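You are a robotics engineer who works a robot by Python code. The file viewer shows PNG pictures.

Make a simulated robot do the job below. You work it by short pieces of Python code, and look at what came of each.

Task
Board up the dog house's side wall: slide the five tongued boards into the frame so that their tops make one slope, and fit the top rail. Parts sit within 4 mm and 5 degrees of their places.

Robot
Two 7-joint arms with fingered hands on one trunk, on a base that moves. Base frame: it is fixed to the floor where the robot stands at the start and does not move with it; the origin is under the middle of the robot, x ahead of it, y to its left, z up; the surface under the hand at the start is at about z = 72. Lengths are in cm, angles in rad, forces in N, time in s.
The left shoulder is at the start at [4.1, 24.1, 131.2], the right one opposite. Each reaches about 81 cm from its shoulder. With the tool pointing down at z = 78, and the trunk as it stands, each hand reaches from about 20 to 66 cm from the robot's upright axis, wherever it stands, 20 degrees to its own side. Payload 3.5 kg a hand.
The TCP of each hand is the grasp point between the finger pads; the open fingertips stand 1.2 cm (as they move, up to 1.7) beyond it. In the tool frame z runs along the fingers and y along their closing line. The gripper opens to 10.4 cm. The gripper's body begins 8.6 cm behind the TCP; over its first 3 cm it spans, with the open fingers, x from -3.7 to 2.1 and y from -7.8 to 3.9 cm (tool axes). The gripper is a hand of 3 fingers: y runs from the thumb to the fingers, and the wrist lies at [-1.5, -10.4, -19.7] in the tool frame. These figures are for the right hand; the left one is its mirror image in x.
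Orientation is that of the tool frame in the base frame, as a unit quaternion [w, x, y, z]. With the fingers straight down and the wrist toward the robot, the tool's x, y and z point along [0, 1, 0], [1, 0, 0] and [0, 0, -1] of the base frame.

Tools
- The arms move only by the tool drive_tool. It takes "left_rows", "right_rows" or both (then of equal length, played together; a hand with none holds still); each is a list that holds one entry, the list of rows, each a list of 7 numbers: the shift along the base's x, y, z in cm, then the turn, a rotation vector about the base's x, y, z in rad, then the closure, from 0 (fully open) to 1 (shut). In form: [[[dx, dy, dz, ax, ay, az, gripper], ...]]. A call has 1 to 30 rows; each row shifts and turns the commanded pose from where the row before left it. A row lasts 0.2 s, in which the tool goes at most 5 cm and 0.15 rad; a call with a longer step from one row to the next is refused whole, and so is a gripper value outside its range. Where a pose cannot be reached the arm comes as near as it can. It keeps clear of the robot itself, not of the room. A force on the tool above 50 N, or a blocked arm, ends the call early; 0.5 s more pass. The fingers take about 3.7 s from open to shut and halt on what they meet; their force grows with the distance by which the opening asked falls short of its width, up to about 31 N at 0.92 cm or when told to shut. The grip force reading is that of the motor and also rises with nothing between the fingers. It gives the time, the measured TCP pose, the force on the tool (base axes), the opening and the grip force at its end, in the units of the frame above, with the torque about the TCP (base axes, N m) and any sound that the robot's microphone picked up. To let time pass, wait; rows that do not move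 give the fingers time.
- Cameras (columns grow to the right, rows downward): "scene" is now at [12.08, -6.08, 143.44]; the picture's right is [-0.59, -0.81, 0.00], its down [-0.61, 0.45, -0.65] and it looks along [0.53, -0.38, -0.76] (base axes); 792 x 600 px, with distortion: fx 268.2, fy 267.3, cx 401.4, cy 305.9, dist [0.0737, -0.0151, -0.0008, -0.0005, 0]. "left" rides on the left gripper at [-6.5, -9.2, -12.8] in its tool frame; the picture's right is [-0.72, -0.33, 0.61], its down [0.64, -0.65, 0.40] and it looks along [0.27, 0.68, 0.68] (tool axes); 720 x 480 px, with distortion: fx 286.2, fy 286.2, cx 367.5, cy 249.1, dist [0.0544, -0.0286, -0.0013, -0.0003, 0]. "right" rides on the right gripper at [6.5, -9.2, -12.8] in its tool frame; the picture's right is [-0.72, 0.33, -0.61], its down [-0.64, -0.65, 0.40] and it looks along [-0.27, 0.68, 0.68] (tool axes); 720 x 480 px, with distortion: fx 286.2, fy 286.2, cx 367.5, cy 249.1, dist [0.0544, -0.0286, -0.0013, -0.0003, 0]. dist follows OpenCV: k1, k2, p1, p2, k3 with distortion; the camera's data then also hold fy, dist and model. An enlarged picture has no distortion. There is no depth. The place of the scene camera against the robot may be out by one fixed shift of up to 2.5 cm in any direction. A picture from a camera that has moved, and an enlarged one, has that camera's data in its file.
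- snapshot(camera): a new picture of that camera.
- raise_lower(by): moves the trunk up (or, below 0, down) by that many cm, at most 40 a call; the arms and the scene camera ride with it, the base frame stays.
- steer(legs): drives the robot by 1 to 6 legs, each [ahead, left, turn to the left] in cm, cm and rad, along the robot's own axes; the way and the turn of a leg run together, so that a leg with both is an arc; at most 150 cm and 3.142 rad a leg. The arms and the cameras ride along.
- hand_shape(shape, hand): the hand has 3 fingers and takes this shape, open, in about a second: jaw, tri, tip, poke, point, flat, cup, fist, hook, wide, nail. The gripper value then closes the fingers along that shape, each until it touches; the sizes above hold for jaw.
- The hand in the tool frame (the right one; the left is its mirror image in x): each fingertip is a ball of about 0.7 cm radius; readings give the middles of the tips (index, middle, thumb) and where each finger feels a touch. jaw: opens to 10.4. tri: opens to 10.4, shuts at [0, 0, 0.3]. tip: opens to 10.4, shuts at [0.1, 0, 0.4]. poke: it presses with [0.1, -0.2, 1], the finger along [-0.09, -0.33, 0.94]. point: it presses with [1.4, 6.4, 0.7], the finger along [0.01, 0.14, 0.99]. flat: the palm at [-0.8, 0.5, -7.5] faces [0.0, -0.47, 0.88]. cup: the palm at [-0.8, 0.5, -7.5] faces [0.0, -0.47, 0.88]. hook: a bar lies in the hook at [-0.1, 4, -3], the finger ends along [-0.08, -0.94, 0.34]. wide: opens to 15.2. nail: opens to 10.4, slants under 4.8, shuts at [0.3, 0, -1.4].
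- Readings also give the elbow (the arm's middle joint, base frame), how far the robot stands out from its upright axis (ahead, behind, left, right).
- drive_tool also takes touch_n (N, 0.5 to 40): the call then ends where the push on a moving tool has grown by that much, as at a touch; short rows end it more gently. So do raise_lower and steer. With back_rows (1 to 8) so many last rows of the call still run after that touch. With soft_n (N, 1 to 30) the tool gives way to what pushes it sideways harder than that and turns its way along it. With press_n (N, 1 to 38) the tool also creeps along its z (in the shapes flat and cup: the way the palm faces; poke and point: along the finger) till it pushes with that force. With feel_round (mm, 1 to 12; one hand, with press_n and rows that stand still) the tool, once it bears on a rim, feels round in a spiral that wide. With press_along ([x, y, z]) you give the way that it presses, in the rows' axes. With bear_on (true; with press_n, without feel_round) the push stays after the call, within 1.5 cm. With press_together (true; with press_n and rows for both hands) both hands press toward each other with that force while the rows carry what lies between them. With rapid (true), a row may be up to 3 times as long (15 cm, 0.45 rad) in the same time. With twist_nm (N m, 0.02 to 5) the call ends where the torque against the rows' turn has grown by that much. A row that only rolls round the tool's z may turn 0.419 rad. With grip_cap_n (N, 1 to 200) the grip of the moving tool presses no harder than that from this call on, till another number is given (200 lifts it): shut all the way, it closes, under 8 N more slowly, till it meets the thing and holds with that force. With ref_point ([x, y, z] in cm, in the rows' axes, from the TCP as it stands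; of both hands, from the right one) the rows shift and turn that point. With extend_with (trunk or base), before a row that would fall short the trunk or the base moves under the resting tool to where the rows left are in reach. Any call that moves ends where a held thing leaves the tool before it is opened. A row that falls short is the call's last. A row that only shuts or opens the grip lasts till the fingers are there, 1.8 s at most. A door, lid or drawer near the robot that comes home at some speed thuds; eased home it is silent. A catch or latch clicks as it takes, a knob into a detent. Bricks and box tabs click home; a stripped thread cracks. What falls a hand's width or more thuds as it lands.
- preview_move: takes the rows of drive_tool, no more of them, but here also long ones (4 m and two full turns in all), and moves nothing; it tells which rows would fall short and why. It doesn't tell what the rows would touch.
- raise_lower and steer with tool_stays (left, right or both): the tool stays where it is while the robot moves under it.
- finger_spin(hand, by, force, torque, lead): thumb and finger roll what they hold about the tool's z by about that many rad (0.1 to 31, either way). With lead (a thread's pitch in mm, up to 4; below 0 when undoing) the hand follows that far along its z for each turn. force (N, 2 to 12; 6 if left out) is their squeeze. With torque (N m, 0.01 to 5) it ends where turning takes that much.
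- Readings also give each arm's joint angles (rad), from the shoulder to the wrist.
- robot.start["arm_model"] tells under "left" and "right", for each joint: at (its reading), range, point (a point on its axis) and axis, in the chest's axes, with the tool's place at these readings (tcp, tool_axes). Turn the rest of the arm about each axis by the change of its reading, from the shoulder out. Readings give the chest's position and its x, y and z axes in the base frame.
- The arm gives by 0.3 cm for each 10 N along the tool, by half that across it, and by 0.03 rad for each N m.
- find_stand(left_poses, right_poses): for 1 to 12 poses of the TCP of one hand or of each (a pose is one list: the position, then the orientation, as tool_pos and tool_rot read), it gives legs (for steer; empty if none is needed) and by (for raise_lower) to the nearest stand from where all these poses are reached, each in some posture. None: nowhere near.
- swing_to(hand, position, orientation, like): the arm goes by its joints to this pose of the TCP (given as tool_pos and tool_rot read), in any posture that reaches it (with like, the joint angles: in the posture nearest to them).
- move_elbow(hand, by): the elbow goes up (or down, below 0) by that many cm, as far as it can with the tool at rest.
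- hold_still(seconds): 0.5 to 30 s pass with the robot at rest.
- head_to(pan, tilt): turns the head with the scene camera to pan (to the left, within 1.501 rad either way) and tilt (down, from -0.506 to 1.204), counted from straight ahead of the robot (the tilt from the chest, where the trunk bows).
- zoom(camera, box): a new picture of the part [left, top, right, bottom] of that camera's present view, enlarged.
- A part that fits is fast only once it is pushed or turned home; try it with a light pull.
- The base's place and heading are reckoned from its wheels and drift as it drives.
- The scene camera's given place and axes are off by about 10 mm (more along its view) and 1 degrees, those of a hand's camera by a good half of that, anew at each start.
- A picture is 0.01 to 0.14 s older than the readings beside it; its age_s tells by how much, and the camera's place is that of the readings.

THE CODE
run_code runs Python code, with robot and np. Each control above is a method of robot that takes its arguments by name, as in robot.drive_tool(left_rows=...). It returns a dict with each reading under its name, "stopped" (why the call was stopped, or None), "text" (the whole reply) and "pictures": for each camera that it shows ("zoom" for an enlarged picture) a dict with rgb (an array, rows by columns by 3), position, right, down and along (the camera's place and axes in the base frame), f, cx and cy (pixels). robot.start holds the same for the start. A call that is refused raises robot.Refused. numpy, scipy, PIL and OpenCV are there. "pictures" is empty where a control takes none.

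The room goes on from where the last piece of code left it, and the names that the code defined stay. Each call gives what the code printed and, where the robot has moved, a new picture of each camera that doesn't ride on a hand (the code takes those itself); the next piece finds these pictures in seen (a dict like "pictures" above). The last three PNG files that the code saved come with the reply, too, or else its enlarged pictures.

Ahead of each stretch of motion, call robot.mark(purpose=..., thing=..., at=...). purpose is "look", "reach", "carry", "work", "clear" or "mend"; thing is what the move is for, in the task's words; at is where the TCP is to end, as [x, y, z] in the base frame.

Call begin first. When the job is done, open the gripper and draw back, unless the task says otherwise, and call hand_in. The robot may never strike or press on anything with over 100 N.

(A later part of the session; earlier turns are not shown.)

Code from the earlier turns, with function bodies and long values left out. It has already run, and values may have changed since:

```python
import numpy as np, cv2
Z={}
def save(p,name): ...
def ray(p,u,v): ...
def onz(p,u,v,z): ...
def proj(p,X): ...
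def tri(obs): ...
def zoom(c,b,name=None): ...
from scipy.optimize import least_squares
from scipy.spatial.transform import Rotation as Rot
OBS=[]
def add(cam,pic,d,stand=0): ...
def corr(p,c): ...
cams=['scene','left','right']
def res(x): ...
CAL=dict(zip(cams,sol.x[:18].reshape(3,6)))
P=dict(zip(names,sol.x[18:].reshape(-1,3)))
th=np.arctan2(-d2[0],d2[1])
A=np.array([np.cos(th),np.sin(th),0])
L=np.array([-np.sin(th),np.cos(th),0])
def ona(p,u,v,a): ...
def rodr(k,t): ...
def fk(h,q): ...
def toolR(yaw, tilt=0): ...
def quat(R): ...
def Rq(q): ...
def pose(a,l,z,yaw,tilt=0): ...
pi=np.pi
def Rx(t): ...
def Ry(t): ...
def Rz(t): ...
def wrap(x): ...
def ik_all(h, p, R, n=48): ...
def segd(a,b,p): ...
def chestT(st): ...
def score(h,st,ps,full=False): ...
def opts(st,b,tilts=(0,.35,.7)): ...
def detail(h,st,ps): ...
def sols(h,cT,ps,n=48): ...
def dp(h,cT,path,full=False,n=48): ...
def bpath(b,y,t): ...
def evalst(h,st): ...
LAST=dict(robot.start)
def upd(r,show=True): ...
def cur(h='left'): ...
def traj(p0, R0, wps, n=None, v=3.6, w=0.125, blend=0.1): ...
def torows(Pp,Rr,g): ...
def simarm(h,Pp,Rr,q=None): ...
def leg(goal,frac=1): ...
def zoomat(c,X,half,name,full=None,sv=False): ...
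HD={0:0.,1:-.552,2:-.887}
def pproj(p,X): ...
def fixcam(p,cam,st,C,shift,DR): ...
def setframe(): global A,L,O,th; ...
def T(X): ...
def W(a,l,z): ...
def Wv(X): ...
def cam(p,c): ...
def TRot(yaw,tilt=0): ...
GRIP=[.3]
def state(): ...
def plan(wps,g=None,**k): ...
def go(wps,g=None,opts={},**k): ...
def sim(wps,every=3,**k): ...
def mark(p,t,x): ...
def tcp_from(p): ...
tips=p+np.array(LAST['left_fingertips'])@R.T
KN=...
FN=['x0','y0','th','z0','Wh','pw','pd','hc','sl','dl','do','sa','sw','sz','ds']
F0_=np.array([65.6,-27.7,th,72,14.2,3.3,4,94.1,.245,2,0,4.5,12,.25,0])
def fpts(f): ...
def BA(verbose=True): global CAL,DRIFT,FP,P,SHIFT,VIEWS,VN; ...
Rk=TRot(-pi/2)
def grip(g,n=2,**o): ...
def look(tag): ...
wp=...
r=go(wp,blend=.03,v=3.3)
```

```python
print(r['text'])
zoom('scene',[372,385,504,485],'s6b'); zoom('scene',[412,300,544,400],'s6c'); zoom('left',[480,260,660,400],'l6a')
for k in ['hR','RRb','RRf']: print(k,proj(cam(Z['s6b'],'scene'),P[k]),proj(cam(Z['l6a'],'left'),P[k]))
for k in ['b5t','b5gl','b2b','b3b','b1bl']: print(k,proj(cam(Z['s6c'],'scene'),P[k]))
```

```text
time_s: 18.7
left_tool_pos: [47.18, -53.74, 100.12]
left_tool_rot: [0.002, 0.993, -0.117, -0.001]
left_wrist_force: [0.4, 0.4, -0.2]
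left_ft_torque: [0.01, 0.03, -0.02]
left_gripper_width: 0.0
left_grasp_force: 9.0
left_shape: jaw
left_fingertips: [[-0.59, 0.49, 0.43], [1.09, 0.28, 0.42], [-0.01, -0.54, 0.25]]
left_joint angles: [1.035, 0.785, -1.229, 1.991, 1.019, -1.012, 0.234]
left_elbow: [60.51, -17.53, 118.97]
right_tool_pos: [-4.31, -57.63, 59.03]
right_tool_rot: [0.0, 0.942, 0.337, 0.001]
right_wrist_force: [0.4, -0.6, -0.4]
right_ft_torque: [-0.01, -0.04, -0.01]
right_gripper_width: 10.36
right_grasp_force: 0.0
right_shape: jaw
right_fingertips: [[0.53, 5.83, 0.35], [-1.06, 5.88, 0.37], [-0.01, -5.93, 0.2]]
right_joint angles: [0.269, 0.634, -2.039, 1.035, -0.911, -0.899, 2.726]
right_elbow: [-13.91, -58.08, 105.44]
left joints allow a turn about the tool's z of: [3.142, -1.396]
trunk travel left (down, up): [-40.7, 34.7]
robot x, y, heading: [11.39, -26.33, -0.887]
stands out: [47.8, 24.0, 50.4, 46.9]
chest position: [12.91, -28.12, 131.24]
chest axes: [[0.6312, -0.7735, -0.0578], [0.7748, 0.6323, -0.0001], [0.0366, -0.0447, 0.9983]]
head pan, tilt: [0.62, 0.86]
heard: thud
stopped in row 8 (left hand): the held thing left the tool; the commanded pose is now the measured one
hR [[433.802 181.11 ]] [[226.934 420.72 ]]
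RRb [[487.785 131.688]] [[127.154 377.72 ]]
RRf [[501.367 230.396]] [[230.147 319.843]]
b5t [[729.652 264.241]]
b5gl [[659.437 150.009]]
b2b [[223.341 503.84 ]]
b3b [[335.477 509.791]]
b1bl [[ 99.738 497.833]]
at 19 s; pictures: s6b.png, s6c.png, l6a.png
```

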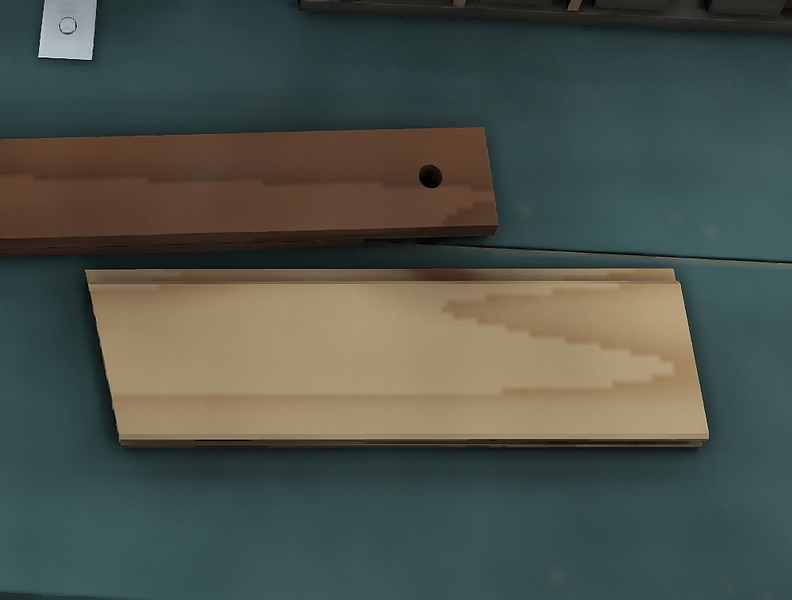

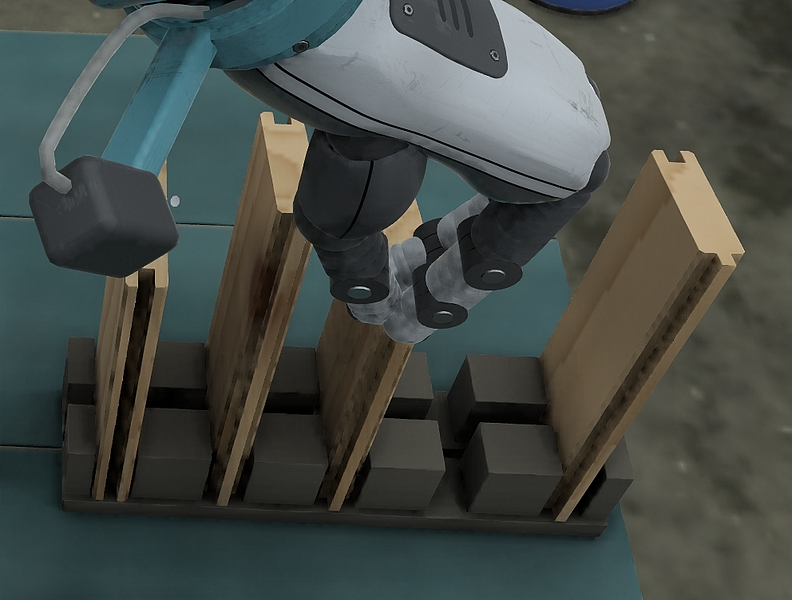

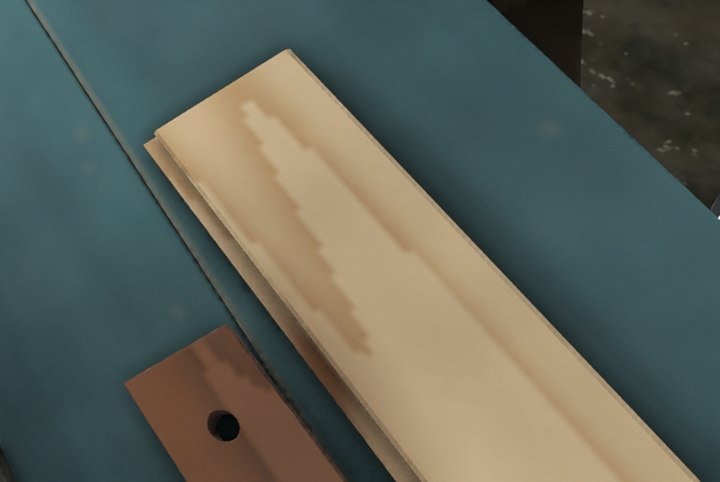

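```python
sb=cam(Z['s6b'],'scene'); la=cam(Z['l6a'],'left'); z0=FP['z0']
for n,a_,b_ in [('tongue bottom',(674,268),(144,144)),('hole',(430,176),(223,425)),('RRb',(484,127),(124,383)),('RRf',(498,226),(226,324)),('groove corner',(708,435),(287,49))]:
    X,e=tri([(sb,*a_),(la,*b_)]); print(n,T(X),np.round(e,2))
for n,uv,h in [('tongue top',(85,270),1.05),('tongue bot',(674,268),1.05),('gr top',(120,439),1.45),('gr bot',(708,438),1.45),('rail near',(0,239),2.2),('rail near',(498,226),2.2),('sR',(68,26),.22)]: print(n,T(onz(sb,*uv,z0+h)))
def ona(p,u,v,a):
    o,d=ray(p,u,v); return o+d*(a-(o-O)@A)/(d@A)
def onl(p,u,v,l):
    o,d=ray(p,u,v); return o+d*(l-(o-O)@L)/(d@L)
sc=cam(Z['s6c'],'scene'); B=onz(sc,467,513,73.45); print('block',T(B),T(ona(sc,487,474,T(B)[0])))
def vline(obs):
    M=np.zeros((2,2)); b=np.zeros(2)
    for p,u,v in obs:
        o,d=ray(p,u,v); d=d[:2]/np.linalg.norm(d[:2]); N=np.eye(2)-np.outer(d,d); M+=N; b+=N@o[:2]
    return T(np.r_[np.linalg.solve(M,b),0])
l6=cam(Z['l6'],'left'); s6=cam(Z['s6'],'scene'); l2=fixcam(Z['l2'],'left',1,CAL,SHIFT,DRIFT)
print('pillar far-left corner',vline([(l6,600,20),(s6,780,348)]),'far-right',vline([(l6,522,10),(l2,547,10)]),'near-left',vline([(l6,644,10),(s6,780,440)]))
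print('table edge',T(onz(s6,300,484,z0)),T(onz(s6,480,492,z0)),'corner',T(onz(l6,545,203,z0)))
Rg=TRot(.04); Rup=Rz(th)@np.array([[0,0,1],[0,-1,0],[1,0,0]]).T
print(np.linalg.det(Rup))
sim([((-14,-22,97),TRot(-.9)),((-18,-22,85),Rg),((-18,-23,73.5),Rg)],every=4)
sim([((-14,-22,97),TRot(-.9)),((-18,-22,85),Rg),((-18,-23,73.5),Rg),((-17,-20,80),Rg),((-9,-2,93),Rup),((0,-2,93),Rup),((0,-2,89),Rup)],n=30,blend=.01)
zoom('left',[480,0,720,300],'l6p');
```

```text
tongue bottom [-13.828 -36.987  73.59 ] [0. 0.]
hole [-11.11  -27.376  74.732] [0.04 0.04]
RRb [ -8.962 -29.692  74.654] [0.02 0.02]
RRf [-12.871 -30.001  74.54 ] [0.03 0.03]
groove corner [-19.837 -37.287  74.037] [0.03 0.03]
tongue top [-15.048 -13.603  73.4  ]
tongue bot [-13.769 -37.037  73.4  ]
gr top [-21.059 -15.47   73.8  ]
gr bot [-19.897 -37.306  73.8  ]
rail near [-14.395 -10.215  74.55 ]
rail near [-12.884 -29.969  74.55 ]
sR [ -4.55  -11.861  72.57 ]
block [ -2.886 -40.033  73.45 ] [ -2.886 -39.964  77.279]
pillar far-left corner [-26.889 -35.992   0.   ] far-right [-26.326 -41.689   0.   ] near-left [-29.897 -36.984   0.   ]
table edge [-26.335   3.684  72.35 ] [-25.833 -34.312  72.35 ] corner [-25.759 -47.285  72.35 ]
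1.0
[ -8.8 -30.4 100.1] [ 1.03  0.79 -1.23  1.99  1.02 -1.01  0.23] [ -8.   8. 119.] 0.0
[-12.1 -25.1  98.2] [ 0.84  0.9  -1.21  2.29  0.59 -1.18  0.79] [-11.  13. 117.] 0.0
[-15.1 -22.   93.6] [ 0.59  0.79 -1.25  2.36  0.13 -1.53  1.28] [-14.  12. 112.] 0.0
[-17.2 -22.   87.5] [ 0.42  0.55 -1.27  2.15 -0.14 -1.79  1.64] [-19.   8. 106.] 0.0
[-18.  -22.7  77. ] [ 0.33  0.39 -1.3   1.72 -0.25 -1.61  1.87] [-23.   5. 103.] 0.0
[-18.  -23.   73.5] [ 0.32  0.34 -1.31  1.56 -0.27 -1.51  1.92] [-24.   4. 103.] 0.0
every row is in reach
left fingertips at the last pose, as now bent (base frame): [[41.1, -44.5, 73.2], [41.4, -42.8, 73.3], [40.4, -43.6, 73.4]]
[ -8.8 -30.4 100.1] [ 1.03  0.79 -1.23  1.99  1.02 -1.01  0.23] [ -8.   8. 119.] 0.0
[-11.9 -25.4  98.3] [ 0.85  0.89 -1.21  2.27  0.61 -1.16  0.76] [-10.  12. 117.] 0.0
[-15.2 -22.   93.5] [ 0.59  0.79 -1.25  2.36  0.12 -1.53  1.29] [-14.  12. 112.] 0.0
[-17.3 -22.   87. ] [ 0.41  0.53 -1.27  2.13 -0.15 -1.8   1.66] [-20.   8. 106.] 0.0
[-18.  -22.9  75. ] [ 0.33  0.36 -1.31  1.63 -0.26 -1.55  1.9 ] [-24.   5. 103.] 0.0
[-16.2 -18.3  81.2] [ 0.36  0.53 -1.37  1.93 -0.32 -1.76  1.74] [-21.   8. 105.] 0.0
[-14.3 -14.   84.3] [ 0.44  0.6  -1.62  1.98 -0.57 -1.89  1.47] [-19.  10. 107.] 0.0
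[-12.4  -9.7  87.5] [ 0.52  0.72 -1.88  2.   -0.86 -1.93  1.2 ] [-17.  12. 109.] 0.0
[-10.5  -5.4  90.6] [ 0.6   0.89 -2.13  1.98 -1.16 -1.87  0.96] [-16.  16. 112.] 0.0
[-5.9 -2.  93. ] [ 0.75  1.09 -2.29  1.9  -1.38 -1.68  0.88] [-14.  19. 118.] 0.0
[-0. -2. 89.] [ 0.77  1.01 -2.25  1.63 -1.29 -1.59  1.08] [-13.  17. 116.] 0.0
every row is in reach
left fingertips at the last pose, as now bent (base frame): [[65.0, -30.3, 88.5], [65.0, -30.1, 90.2], [65.1, -29.4, 89.2]]
at 19 s; pictures: scene, l6p.png
```

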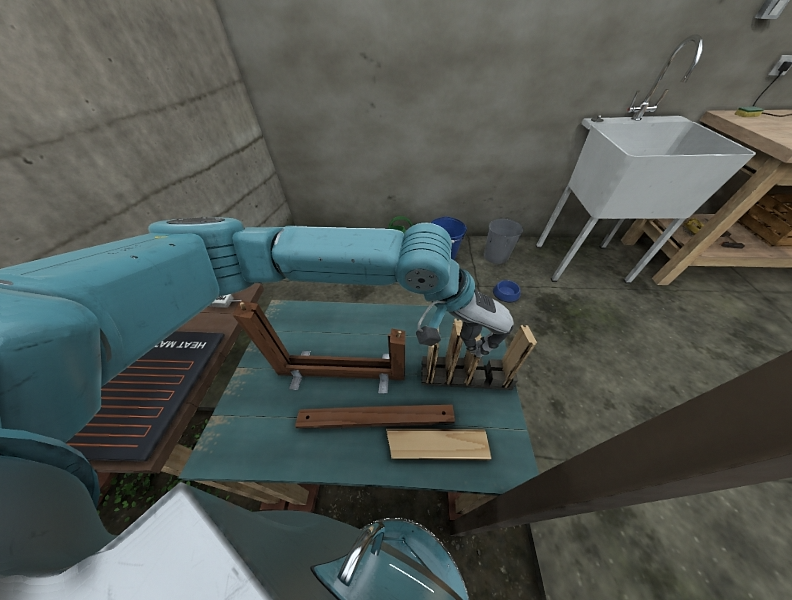

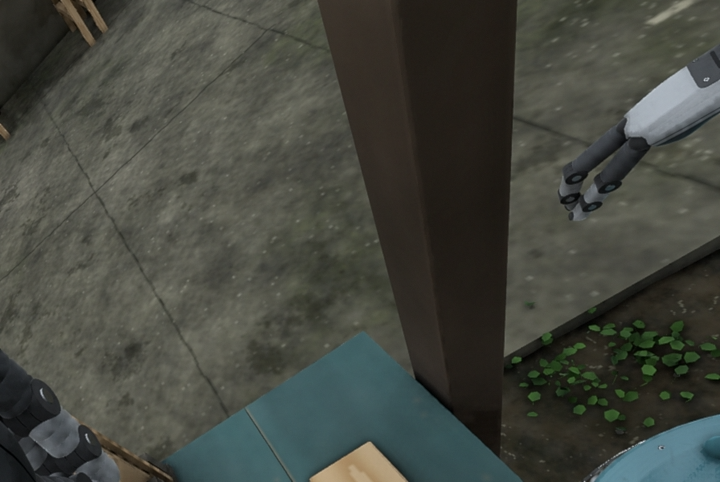

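```python
Rg=TRot(.054); Rp=Rg@Rx(-.28); print((Rz(-th)@Rp))
mark('mend','fallen tallest board',(-17.6,-23.3,73.5))
r=go([((-12,-24,96),TRot(-.85)),((-13,-20.8,87),TRot(-.15)@Rx(-.15)),((-12.6,-20.4,77.8),Rp)],g=.71,v=3)
look('7'); save(Z['l7'],'l7'); zoomat('scene',W(-14,-22,76),66,'s7a',Z['s7'],True); zoomat('left',W(-14,-22,75),110,'l7a',Z['l7'],True);
```

```text
[[-0.054  0.96   0.276]
 [ 0.999  0.052  0.015]
 [ 0.     0.276 -0.961]]
t 22.6 stop None | tcp [-12.492 -20.478  77.84 ] y [0.96  0.052 0.275] z [ 0.275  0.018 -0.961] 
 F [0.692 0.449 1.4  ] M [-0.007  0.019  0.03 ] w 2.82 gf 0.1 tips [[-0.57, 2.18, 0.34], [1.08, 2.24, 0.42], [0.07, -2.18, 0.38]] 
 q [0.314, 0.415, -1.325, 1.642, -0.52, -1.632, 1.937] elbow [-23.   6. 104.] chest [12.91, -28.16, 131.2]
at 23 s; pictures: scene, l7.png, s7a.png, l7a.png
```

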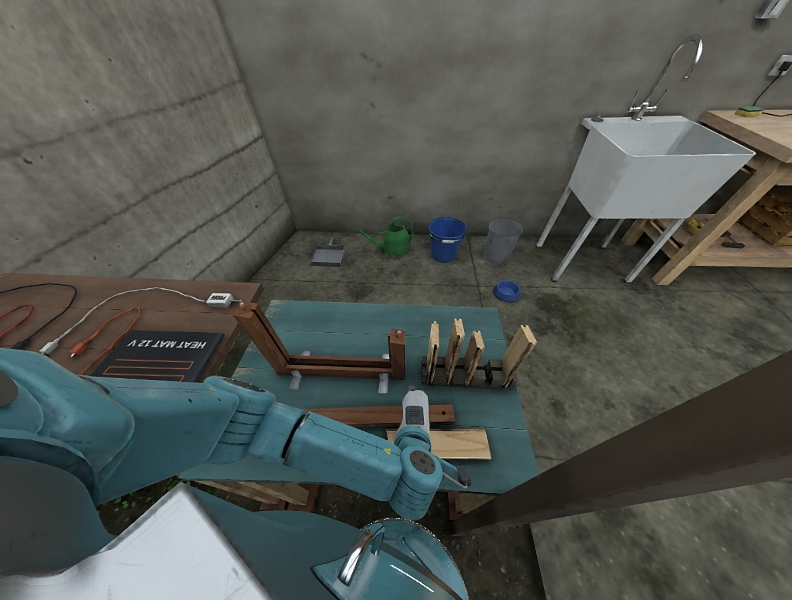

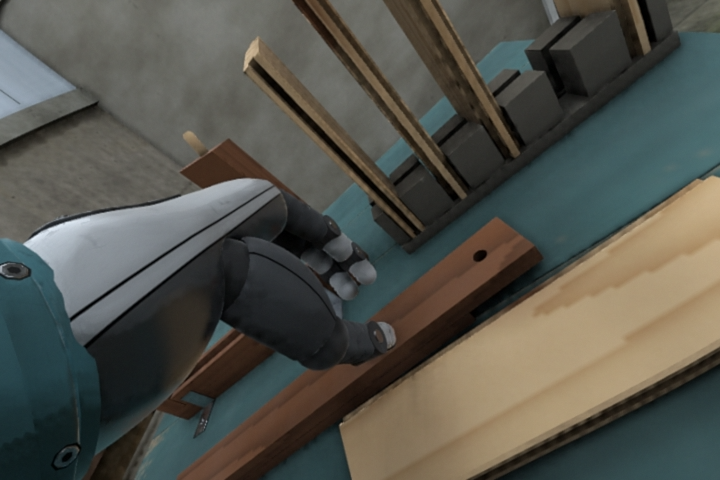

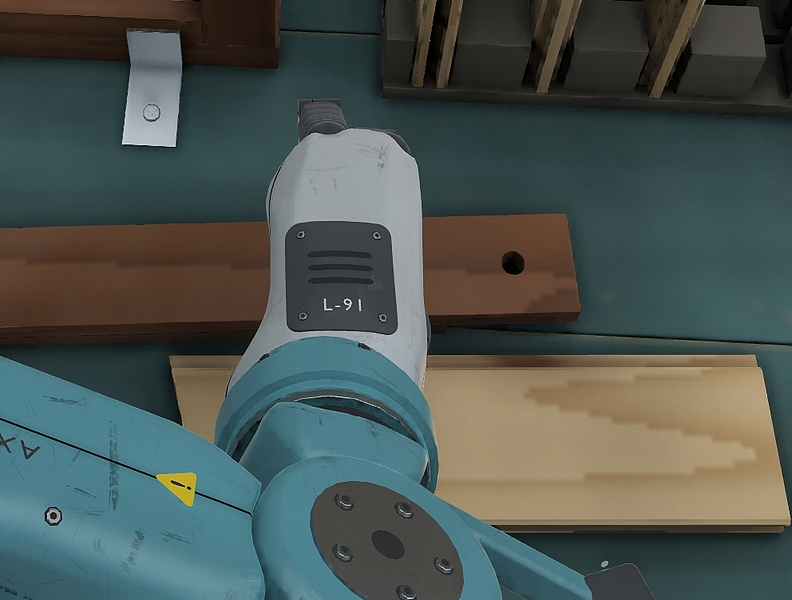

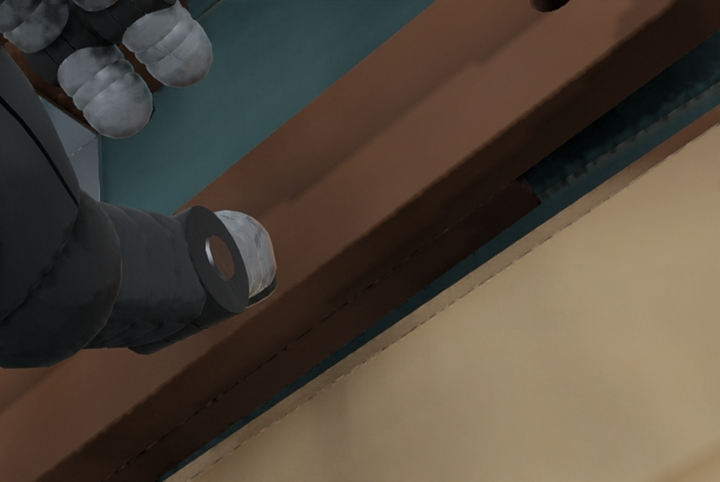

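```python
def overlay(name,c,pts,r=5):
    im=Z[name]['rgb'].copy(); q=cam(Z[name],c)
    for k in pts:
        u,v=proj(q,P[k])[0]
        if 0<u<im.shape[1] and 0<v<im.shape[0]: print(name,k,round(u,1),round(v,1))
    save(im,name)
Z['l7b']=zoom('left',[385,140,565,280]); Z['l7c']=zoom('left',[150,25,330,185]); Z['l7d']=zoom('left',[140,370,270,460])
for n in ['l7b','l7c','l7d']: overlay(n,'left',list(P))
```

```text
l7b bR 10.4 462.3
l7b hR 397.0 394.6
l7b b1bl 158.4 327.0
l7b b2b 334.5 191.5
l7b b3b 512.5 49.7
l7b b1br 195.7 307.4
l7b RRb 452.8 258.5
l7b RRf 587.9 360.7
l7c Sfl 176.0 438.3
l7c Sbl 233.8 395.0
l7c Sfr 279.7 368.8
l7c Sbr 325.7 333.2
l7c dS 198.9 317.7
l7c b1t 396.0 45.7
l7c b1gl 376.2 121.4
l7c b1gr 406.6 79.8
l7d bL 270.6 266.1
l7d sL 342.8 275.9
at 23 s; pictures: l7b.png, l7c.png, l7d.png
```

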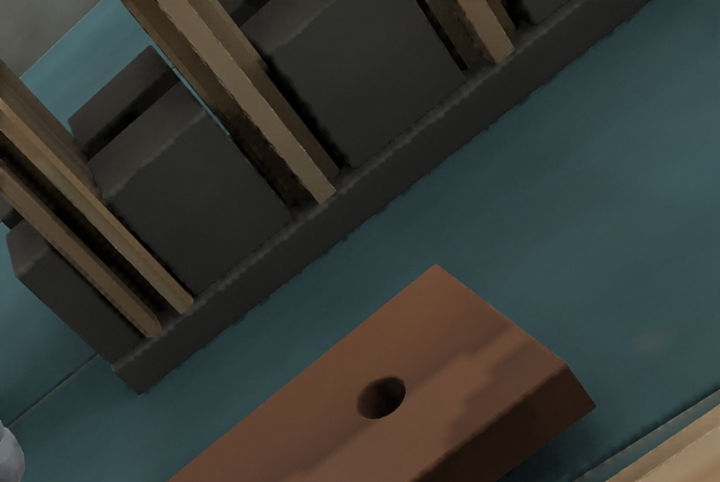

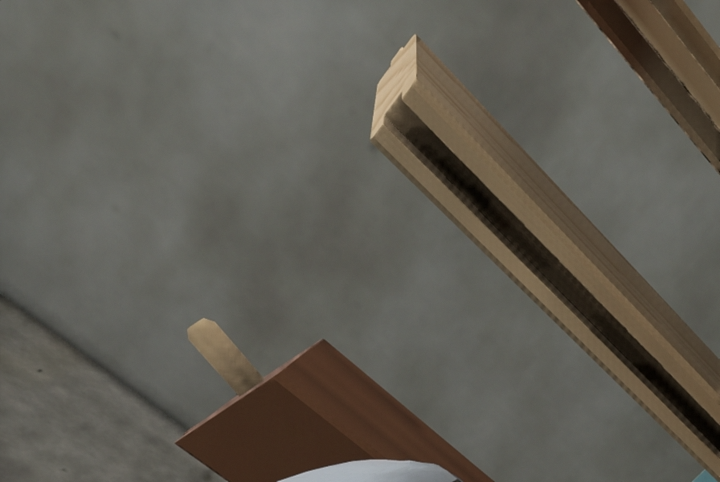

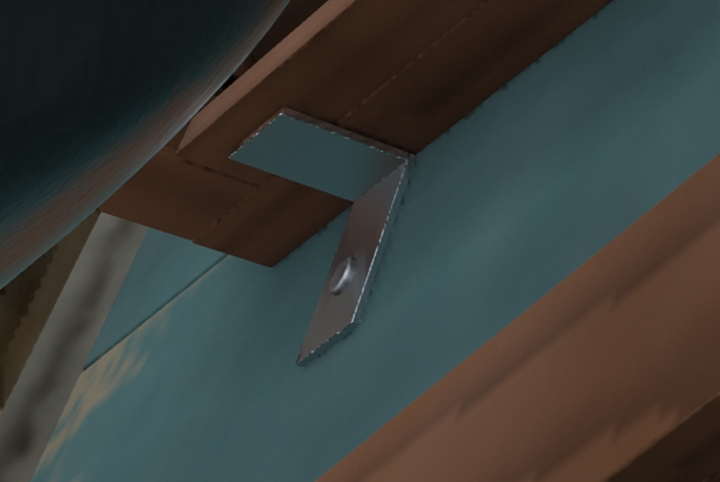

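```python
add('left','l7b',dict(b2b=(327,198),b3b=(505,56),b1bl=(155,334),b1br=(187,309)),2)
add('left','l7c',dict(Sfl=(174,443),Sfr=(274,377),Sbr=(323,339),dS=(196,324)),2)
add('left','l7d',dict(bL=(272,267),sL=(340,275)),2)
BA(); setframe(); z0=FP['z0']
sb=cam(Z['s6b'],'scene')
print('sR',T(onz(sb,68,26,z0+.22)),T(P['sR']))
for n,uv,h in [('tongue top',(85,270),1.05),('tongue bot',(674,268),1.05),('gr top',(120,439),1.45),('gr bot',(708,438),1.45),('rail near',(0,239),2.2),('rail near',(498,226),2.2)]: print(n,T(onz(sb,*uv,z0+h)))
l7=cam(Z['l7a'],'left')
for n,uv,h in [('rail edge',(300,283),2.2),('rail edge',(100,435),2.2),('tongue edge',(300,390),1.05),('tongue edge',(170,478),1.05)]: print(n,T(onz(l7,*uv,z0+h)))
p,R=cur(); print('tips',T(p+np.array(LAST['left_fingertips'])@R.T))
```

```text
frame 0.75 []; bots 1.28 []; tops 1.04 []; l0 0.98 [('Tfr', [-3.7, 0.1])]; r0 1.12 []; r1 0.89 []; s3c 0.51 []; l3a 0.51 []; l3b 0.78 []; l2a 0.74 []; l2b 1.06 []; l2c 0.53 []; l3c 0.86 []; l3d 0.57 []; s3a 0.76 []; s3b 0.69 []; s3d 0.53 []; l4a 0.6 []; l4b 0.79 []; l4c 0.4 []; s4a 0.62 []; l7b 0.44 []; l7c 1.03 []; l7d 0.49 []; known l4a [-1.767 -4.176]
known l4a [-1.291  9.905]
known s4a [2.822 1.332]
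known s4a [-1.032  0.348]
{'scene': array([ 0.686, -0.617,  2.399,  0.006,  0.005,  0.012]), 'left': array([ 0.252, -0.231, -1.061,  0.002, -0.001, -0.01 ]), 'right': array([ 0.129, -0.015,  0.285, -0.008,  0.005, -0.006])} [ 0.512 -0.137 -0.176] [[-0.571 -0.115  0.011]
 [-0.055 -0.263  0.003]
 [-0.     0.     0.   ]
 [ 0.077 -0.083 -0.   ]] 
sd left [0.073 0.072 0.087 0.002 0.002 0.002]
{'x0': (65.413, 0.12), 'y0': (-27.72, 0.096), 'th': (-0.332, 0.003), 'z0': (72.406, 0.123), 'Wh': (14.151, 0.028), 'pw': (3.3, 0.016), 'pd': (3.851, 0.021), 'hc': (94.462, 0.094), 'sl': (0.245, 0.001), 'dl': (1.894, 0.022), 'do': (0.162, 0.018), 'sa': (4.468, 0.017), 'sw': (11.959, 0.027), 'sz': (0.287, 0.038), 'ds': (0.187, 0.019)}
sR [ -4.549 -11.885  72.626] [ -4.468 -11.959  72.693]
tongue top [-15.063 -13.633  73.456]
tongue bot [-13.774 -37.106  73.456]
gr top [-21.084 -15.505  73.856]
gr bot [-19.913 -37.377  73.856]
rail near [-14.411 -10.238  74.606]
rail near [-12.89  -30.026  74.606]
rail edge [-13.613 -20.506  74.606]
rail edge [-14.071 -14.976  74.606]
tongue edge [-14.778 -19.273  73.456]
tongue edge [-14.951 -15.793  73.456]
tips [[-10.201 -21.08   78.112]
 [-10.214 -19.428  78.056]
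 [-14.411 -20.673  76.875]]
at 23 s; pictures: none, as the robot has not moved
```

```python
Rg=TRot(.054); Rp=Rg@Rx(-.28)
t=T(cur()[0])
r=go([(t+[-.1,0,-2.35],Rp)],v=.6,opts=dict(touch_n=3))
t=T(cur()[0])
r=go([(t+[2.25,.1,0],Rp)],v=.6,opts=dict(touch_n=6))
r=go([(t+[1.2,0,1.2],Rp),((-15.5,-22.3,77.3),Rg@Rx(-.08)),((-17.6,-23.3,76.2),Rg)],g=np.r_[np.linspace(.66,.31,7),[.31]*3],n=10)
look('8'); save(Z['l8'],'l8'); zoomat('scene',W(-14,-22,76),66,'s8a',Z['s8'],True); zoomat('left',W(-17.6,-23,75),130,'l8a',Z['l8'],True);
```

```text
t 24.4 stop None | tcp [-12.686 -20.535  75.44 ] y [0.959 0.055 0.276] z [ 0.276  0.01  -0.961] 
 F [0.688 0.766 0.   ] M [-0.019  0.025  0.02 ] w 2.87 gf 0.0 tips [[-0.57, 2.18, 0.34], [1.08, 2.24, 0.42], [0.0, -2.25, 0.33]] 
 q [0.298, 0.384, -1.328, 1.539, -0.541, -1.564, 1.99] elbow [-24.   5. 103.] chest [12.93, -28.15, 131.2]
t 26.0 stop None | tcp [-10.409 -20.479  75.44 ] y [0.96  0.053 0.275] z [ 0.275  0.018 -0.961] 
 F [-0.665  0.088  0.1  ] M [ 0.035 -0.009  0.03 ] w 2.88 gf 0.1 tips [[-0.57, 2.18, 0.34], [1.08, 2.24, 0.42], [0.0, -2.25, 0.33]] 
 q [0.326, 0.4, -1.302, 1.517, -0.511, -1.522, 1.965] elbow [-23.   5. 103.] chest [12.92, -28.15, 131.2]
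t 28.4 stop None | tcp [-17.533 -23.257  76.13 ] y [0.999 0.049 0.   ] z [ 0.001 -0.003 -1.   ] 
 F [ 0.381 -0.186  0.7  ] M [-0.022  0.003  0.   ] w 7.28 gf 0.1 tips [[-0.56, 4.29, 0.41], [1.08, 4.22, 0.41], [-0.03, -4.41, 0.34]] 
 q [0.298, 0.36, -1.251, 1.669, -0.284, -1.576, 1.848] elbow [-24.   5. 103.] chest [12.92, -28.14, 131.23]
at 28 s; pictures: scene, l8.png, s8a.png, l8a.png
```

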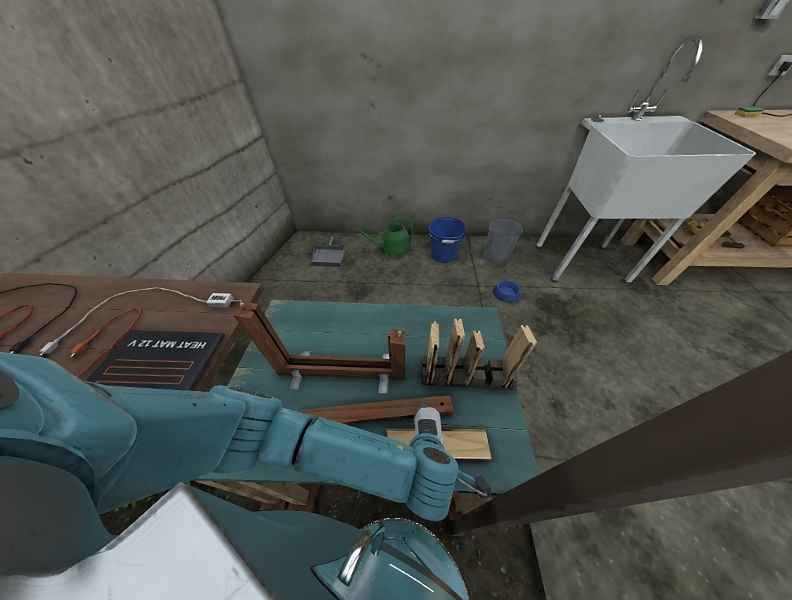

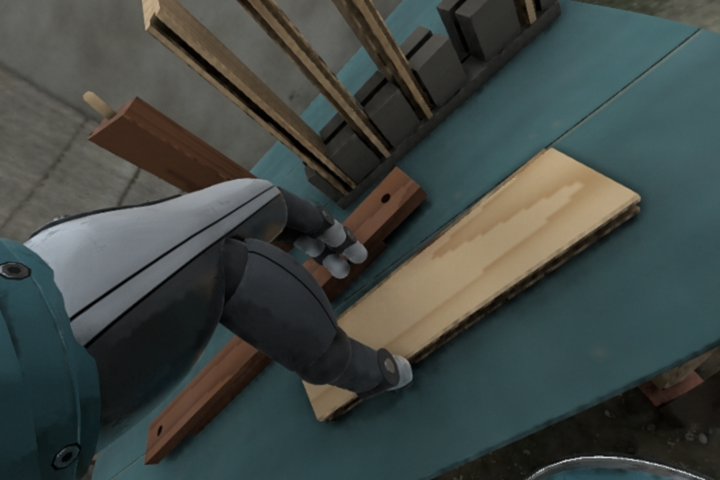

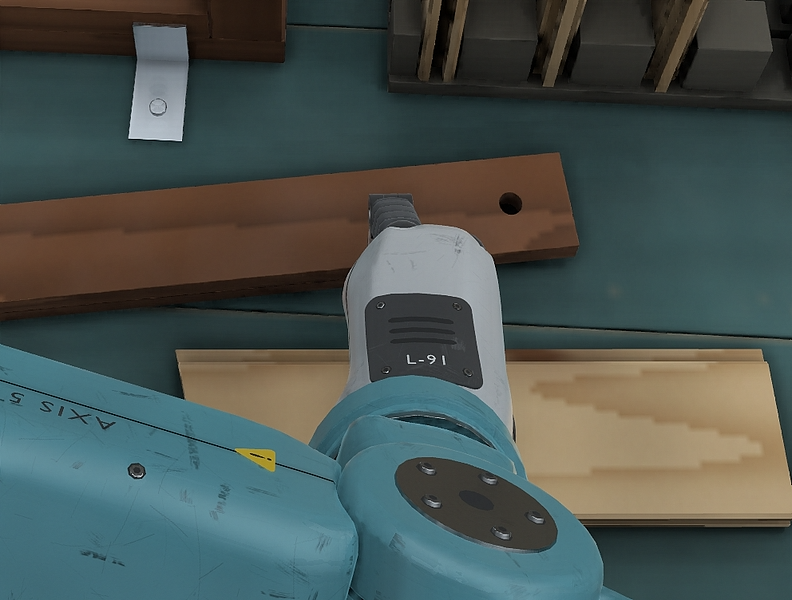

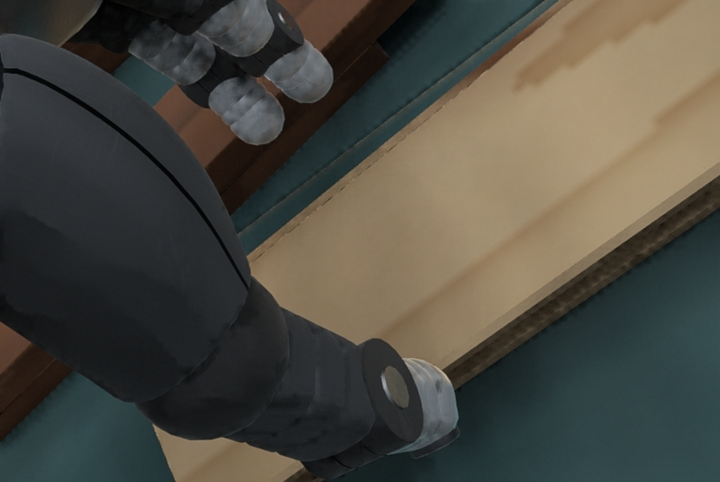

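```python
def step(d,n=1,rv=(0,0,0),g=None,**o):
    d=np.array(d,float)@Rz(th).T/n; rv=np.array(rv,float)@Rz(th).T/n; g=GRIP[0] if g is None else g
    r=upd(robot.drive_tool(left_rows=[[[*map(float,d),*map(float,rv),float(g)]]*n],**o),False); GRIP[0]=g; state(); return r
def steps(ds,**o):
    rows=[[*map(float,np.array(d[:3],float)@Rz(th).T),0,0,0,float(GRIP[0])] for d in ds]
    r=upd(robot.drive_tool(left_rows=[rows],**o),False); state(); return r
r=steps([(-.05,0,-.5)]*4+[(0,0,-.25)]+[(0,0,-.12)]*5,touch_n=2)
print(r.get('left_touch'))
look('9'); zoomat('left',W(-17.6,-23,73.5),80,'l9a',Z['l9'],True);
```

```text
t 30.6 stop None | tcp [-17.803 -23.392  73.42 ] y [0.999 0.047 0.   ] z [ 0.001 -0.003 -1.   ] 
 F [0.  0.  0.2] M [0.012 0.025 0.   ] w 7.28 gf 0.1 tips [[-0.56, 4.29, 0.41], [1.08, 4.22, 0.41], [-0.03, -4.41, 0.34]] 
 q [0.3, 0.328, -1.281, 1.546, -0.295, -1.496, 1.904] elbow [-25.   4. 103.] chest [12.92, -28.14, 131.27]
None
at 31 s; pictures: scene, l9a.png
```

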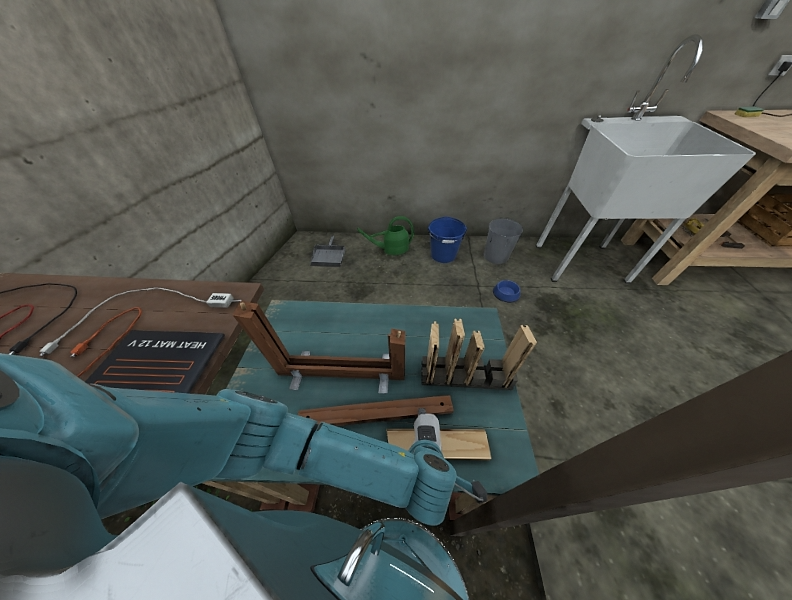

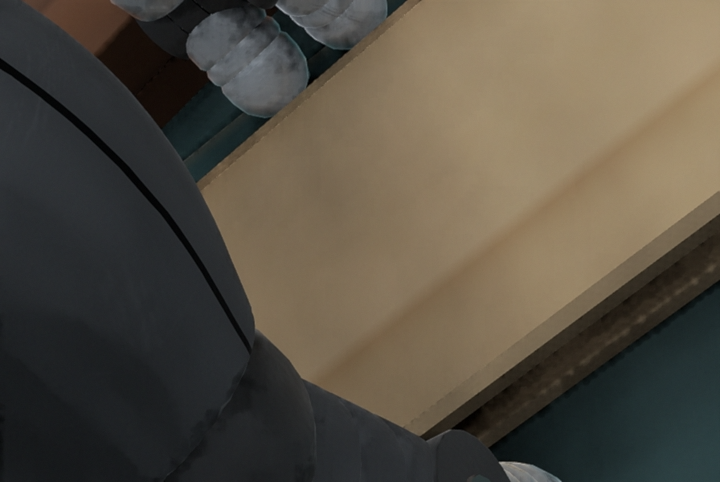

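```python
r=steps([(0.02,0,-.08)]*7,touch_n=1.5)
print(r.get('left_touch'))
```

```text
t 32.1 stop stopped in row 5 (left hand): the force on the tool changed by as much as was asked; the commanded pose now lies on the row's line, as far along as the tool got | tcp [-17.723 -23.195  73.18 ] y [0.999 0.049 0.   ] z [ 0.001 -0.003 -1.   ] 
 F [-0.632 -0.007  0.1  ] M [ 0.004 -0.041 -0.03 ] w 7.32 gf 0.0 tips [[-0.56, 4.29, 0.41], [1.03, 4.29, 0.4], [-0.03, -4.41, 0.34]] 
 q [0.3, 0.326, -1.279, 1.536, -0.297, -1.487, 1.904] elbow [-25.   4. 103.] chest [12.91, -28.14, 131.27]
None
at 32 s; pictures: scene
```

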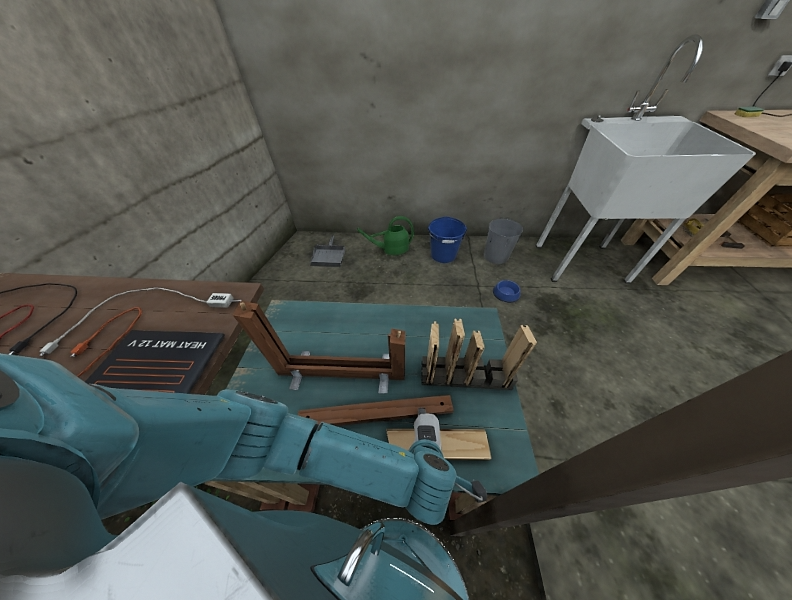

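```python
rows=[[*map(float,np.array([.08,0,.12])@Rz(th).T),0,0,0,.31]]+[[0,0,0,0,0,0,1.]]*3
r=upd(robot.drive_tool(left_rows=[rows],grip_cap_n=10),False); GRIP[0]=1; state(); print(r.get('left_touch'),r.get('left_mean force'))
look('10'); save(Z['l10'],'l10'); zoomat('left',W(-18,-23,73.3),110,'l10a',Z['l10'],True);
```

```text
t 33.9 stop None | tcp [-17.618 -23.318  73.35 ] y [0.999 0.049 0.   ] z [ 0.001 -0.003 -1.   ] 
 F [-0.476  0.153  0.   ] M [ 0.007 -0.019 -0.02 ] w 5.65 gf 9.6 tips [[-0.59, 3.5, 0.43], [1.11, 3.48, 0.4], [0.04, -3.78, 0.31]] 
 q [0.3, 0.328, -1.279, 1.539, -0.295, -1.489, 1.902] elbow [-25.   4. 103.] chest [12.92, -28.14, 131.27]
[[-0.64, 2.92, 0.42], [1.11, 2.93, 0.43], [0.01, -3.18, 0.1]] [0.2, 0.1, 0.26]
at 34 s; pictures: scene, l10.png, l10a.png
```

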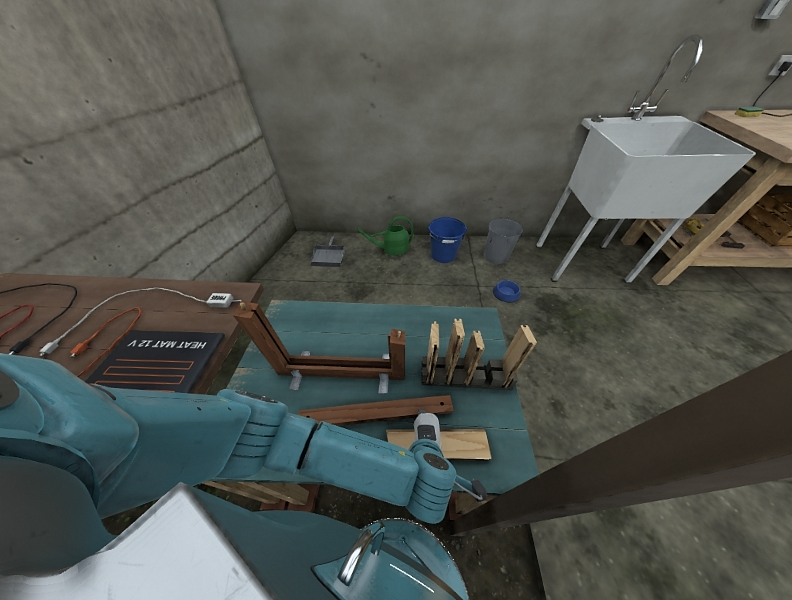

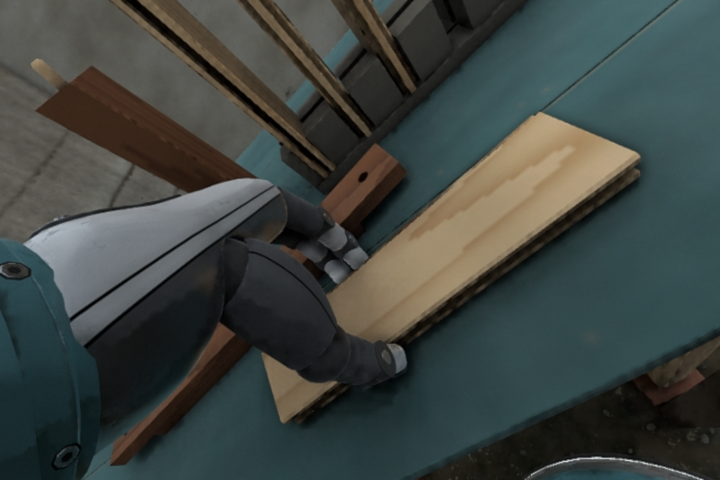

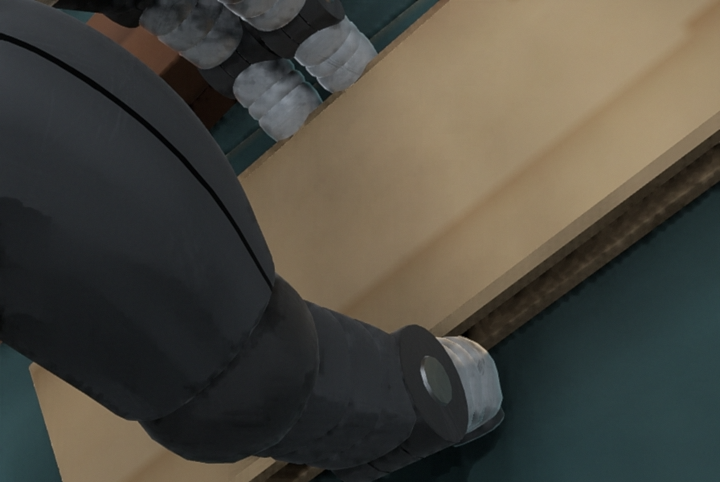

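```python
r=steps([(0,0,.15),(0,0,.25),(0,0,.35),(0,0,.35),(0,0,.25),(0,0,.15),(0,0,0),(0,0,0)]); print(r.get('left_touch'),r.get('left_mean force'))
look('11'); save(Z['l11'],'l11')
save(((Z['l11']['rgb'].astype(float)+Z['l10']['rgb'])/2).astype(np.uint8),'mix')
```

```text
t 35.6 stop None | tcp [-17.491 -23.348  74.74 ] y [0.999 0.049 0.   ] z [ 0.001 -0.003 -1.   ] 
 F [-0.033  0.095 -1.2  ] M [ 0.038  0.013 -0.03 ] w 5.65 gf 10.4 tips [[-0.59, 3.5, 0.43], [1.11, 3.48, 0.4], [0.15, -3.66, 0.37]] 
 q [0.302, 0.346, -1.267, 1.602, -0.286, -1.531, 1.876] elbow [-24.   4. 103.] chest [12.92, -28.15, 131.27]
[[-0.58, 3.0, 0.49], [1.1, 3.02, 0.38], [0.14, -3.22, 0.13]] [0.23, -0.29, -0.7]
at 36 s; pictures: scene, l11.png, mix.png
```

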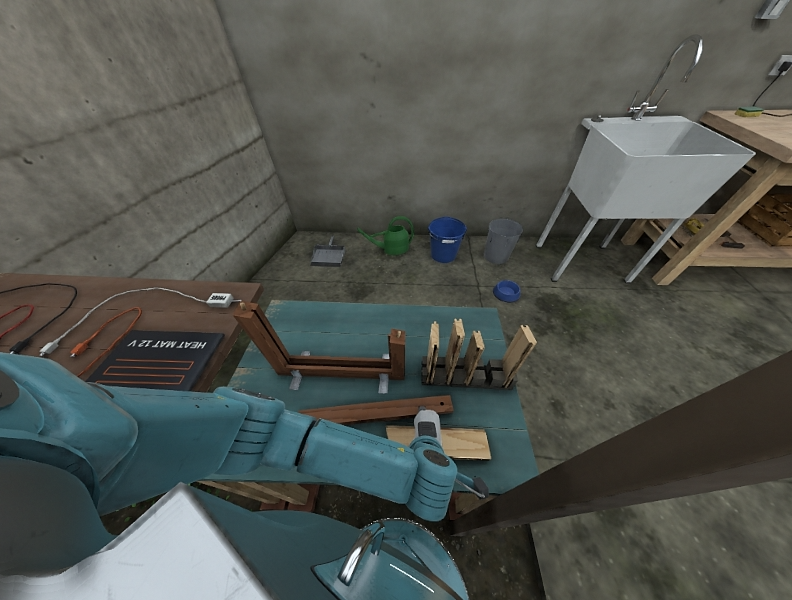

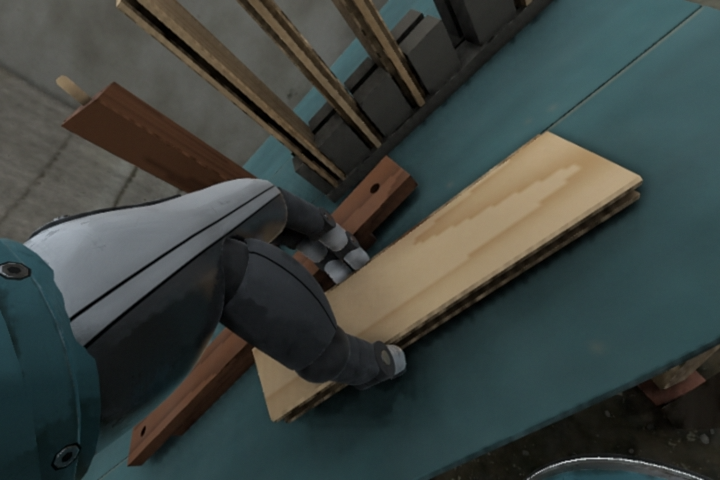

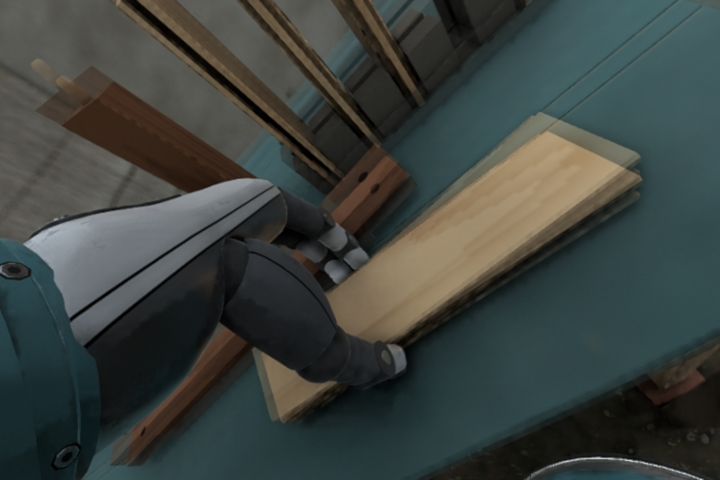

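```python
from scipy.ndimage import map_coordinates, gaussian_filter
DIM=dict(w=5.57,tl=.55,ht=.78,ch=.14,gh=.31,gd=.65,th=.25)
def section(D=None):
    D=D or DIM; w,tl,ht,ch,gh,gd,t_=[D[k] for k in('w','tl','ht','ch','gh','gd','th')]
    half=[(gd,gh),(0,gh),(0,ht-ch),(ch,ht),(w-ch,ht),(w,ht-ch),(w,t_),(w+tl,t_)]
    return np.array(half+[(u,-t) for u,t in half[::-1]])-[w/2,0]
HB={4:22.7,2:21.3,5:19.9,1:18.5,3:17.1}
def bverts(H,D=None):
    # board frame: x across the thickness, y toward the tongue, z up; origin at the middle of the foot
    s_=section(D); lo=np.c_[s_[:,1],s_[:,0],np.zeros(len(s_))]; hi=lo.copy(); hi[:,2]=H+.25*s_[:,0]
    return np.vstack([lo,hi])
NS=16
BE=[(i,(i+1)%NS) for i in range(NS)]+[(NS+i,NS+(i+1)%NS) for i in range(NS)]+[(i,NS+i) for i in range(NS)]
BF=[list(range(NS)),list(range(NS,2*NS))]+[[i,(i+1)%NS,NS+(i+1)%NS,NS+i] for i in range(NS)]
def sil(q,V,E=BE,F=BF,sp=6):
    uv=proj(q,V); Hh,Ww=q['rgb'].shape[:2]; K=2; m=np.zeros((Hh*K,Ww*K),np.uint8)
    for f in F: cv2.fillPoly(m,[np.round((uv[f]+.5)*K*16-8).astype(np.int32)],1,shift=4)
    out=[]
    for i,j in E:
        d=uv[j]-uv[i]; ln=np.linalg.norm(d)
        if ln<5: continue
        n=np.array([-d[1],d[0]])/ln; k=max(1,int(ln/sp)); ts=(np.arange(k)+.5)/k; pts=proj(q,V[i]+ts[:,None]*(V[j]-V[i]))
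        for t,pt in zip(ts,pts):
            if not(8<pt[0]<Ww-8 and 8<pt[1]<Hh-8): continue
            g=lambda x:m[int((x[1]+.5)*K),int((x[0]+.5)*K)]
            a_,b_=g(pt+1.1*n),g(pt-1.1*n)
            if a_!=b_: out.append((i,j,t,pt,n if b_ else -n))
    return out
def wood(c): return (c[...,0]>45)&(c[...,0]>1.22*c[...,2])&(c[...,1]>.66*c[...,0])&(c[...,0]>c[...,1])
def findedges(q,sm,rad,test):
    im=gaussian_filter(q['rgb'].astype(float),(.7,.7,0)); ss=np.arange(-rad-3,rad+3.01,.5); out=[]
    for i,j,t,pt,n in sm:
        xy=pt+ss[:,None]*n; c=np.stack([map_coordinates(im[...,k],[xy[:,1],xy[:,0]],order=1,mode='nearest') for k in range(3)],1)
        g=np.linalg.norm(c[7:-5]-c[5:-7],axis=1); ok=test(c[1:-11],c[11:-1]); g2=g*ok; k=np.argmax(g2)
        if g2[k]<5 or k==0 or k==len(g)-1 or g[k]<g[k-1] or g[k]<g[k+1]: continue
        off=.5*(g[k-1]-g[k+1])/(g[k-1]-2*g[k]+g[k+1]-1e-9); out.append((i,j,t,pt+(ss[k+6]+.5*off)*n,n))
    return out
def camof(n): return VC.get(n) or cam(Z[n],'left' if n[0]=='l' else 'scene')
VC={}
def fitboard(names,b,p0,R0,rads=(14,8,4,3),pts=(),free=False,show=None,prior=(1,.1)):
    # p0,R0 in the frame's own coordinates
    x=np.zeros(7); qs=[camof(n) for n in names]
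    def Vs(x): return Wv(p0+x[:3]+bverts(HB[b]+x[6])@(Rot.from_rotvec(x[3:6]).as_matrix()@R0).T)
    def res(x,M):
        V=Vs(x); r=[x/([prior[0]]*3+[prior[1]]*3+[.3 if free else .002])]
        for q,m in zip(qs,M):
            if m: 
                I,J,t,pt,n=map(np.array,zip(*m)); r.append(((proj(q,V[I]+t[:,None]*(V[J]-V[I]))-pt)*n).sum(1))
        for n,i,uv in pts: r.append((proj(camof(n),V[np.atleast_1d(i)].mean(0))[0]-uv)*1.5)
        return np.concatenate(r)
    if pts: x=least_squares(res,x,args=([[]]*len(qs),)).x
    M=[[]]*len(qs)
    for rad in rads:
        M=[findedges(q,sil(q,Vs(x)),rad,lambda i,o:wood(i)&~wood(o)) for q in qs]
        x=least_squares(res,x,args=(M,),loss='cauchy',f_scale=max(rad/4,.8)).x
    e=res(x,M)[7:]; p=p0+x[:3]; R=Rot.from_rotvec(x[3:6]).as_matrix()@R0
    print('n',[len(m) for m in M],'med err',np.median(abs(e)).round(2),'H',round(HB[b]+x[6],2),'foot',p,'top',p+R[:,2]*HB[b],'tongue dir',R[:,1],'up',R[:,2])
    for n,q,m in zip(names,qs,M):
        if show and n in show:
            im=q['rgb'].copy()
            for s_ in sil(q,Vs(x),sp=5): cv2.circle(im,tuple(np.round(s_[3]*16).astype(int)),8,(255,0,0),-1,cv2.LINE_AA,4)
            for s_ in m: im[int(round(s_[3][1])).__index__()%im.shape[0],int(round(s_[3][0]))%im.shape[1]]=(0,255,0)
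            save(im,'fit_'+n)
    return p,R
Z['l11a']=zoom('left',[400,115,660,340]); Z['l11b']=zoom('left',[230,280,430,440]); Z['s11a']=zoom('scene',[372,385,504,485])
Rb0=Rz(.054)@np.array([[0,0,1],[1,0,0],[0,1,0]]).T; Rb0=Rx(.085)@Rb0
pb,Rb=fitboard(['l11a','l11b','s11a'],4,np.array([-17.2,-37.2,73.0]),Rb0,rads=(20,12,8,4,3),free=True,show=['l11a','l11b','s11a'])
```

```text
n [195, 132, 151] med err 0.26 H 22.75 foot [-17.185 -37.2    73.038] top [-18.259 -14.629  75.203] tongue dir [0.999 0.047 0.003] up [-0.047  0.994  0.095]
at 36 s; pictures: fit_l11a.png, fit_l11b.png, fit_s11a.png
```

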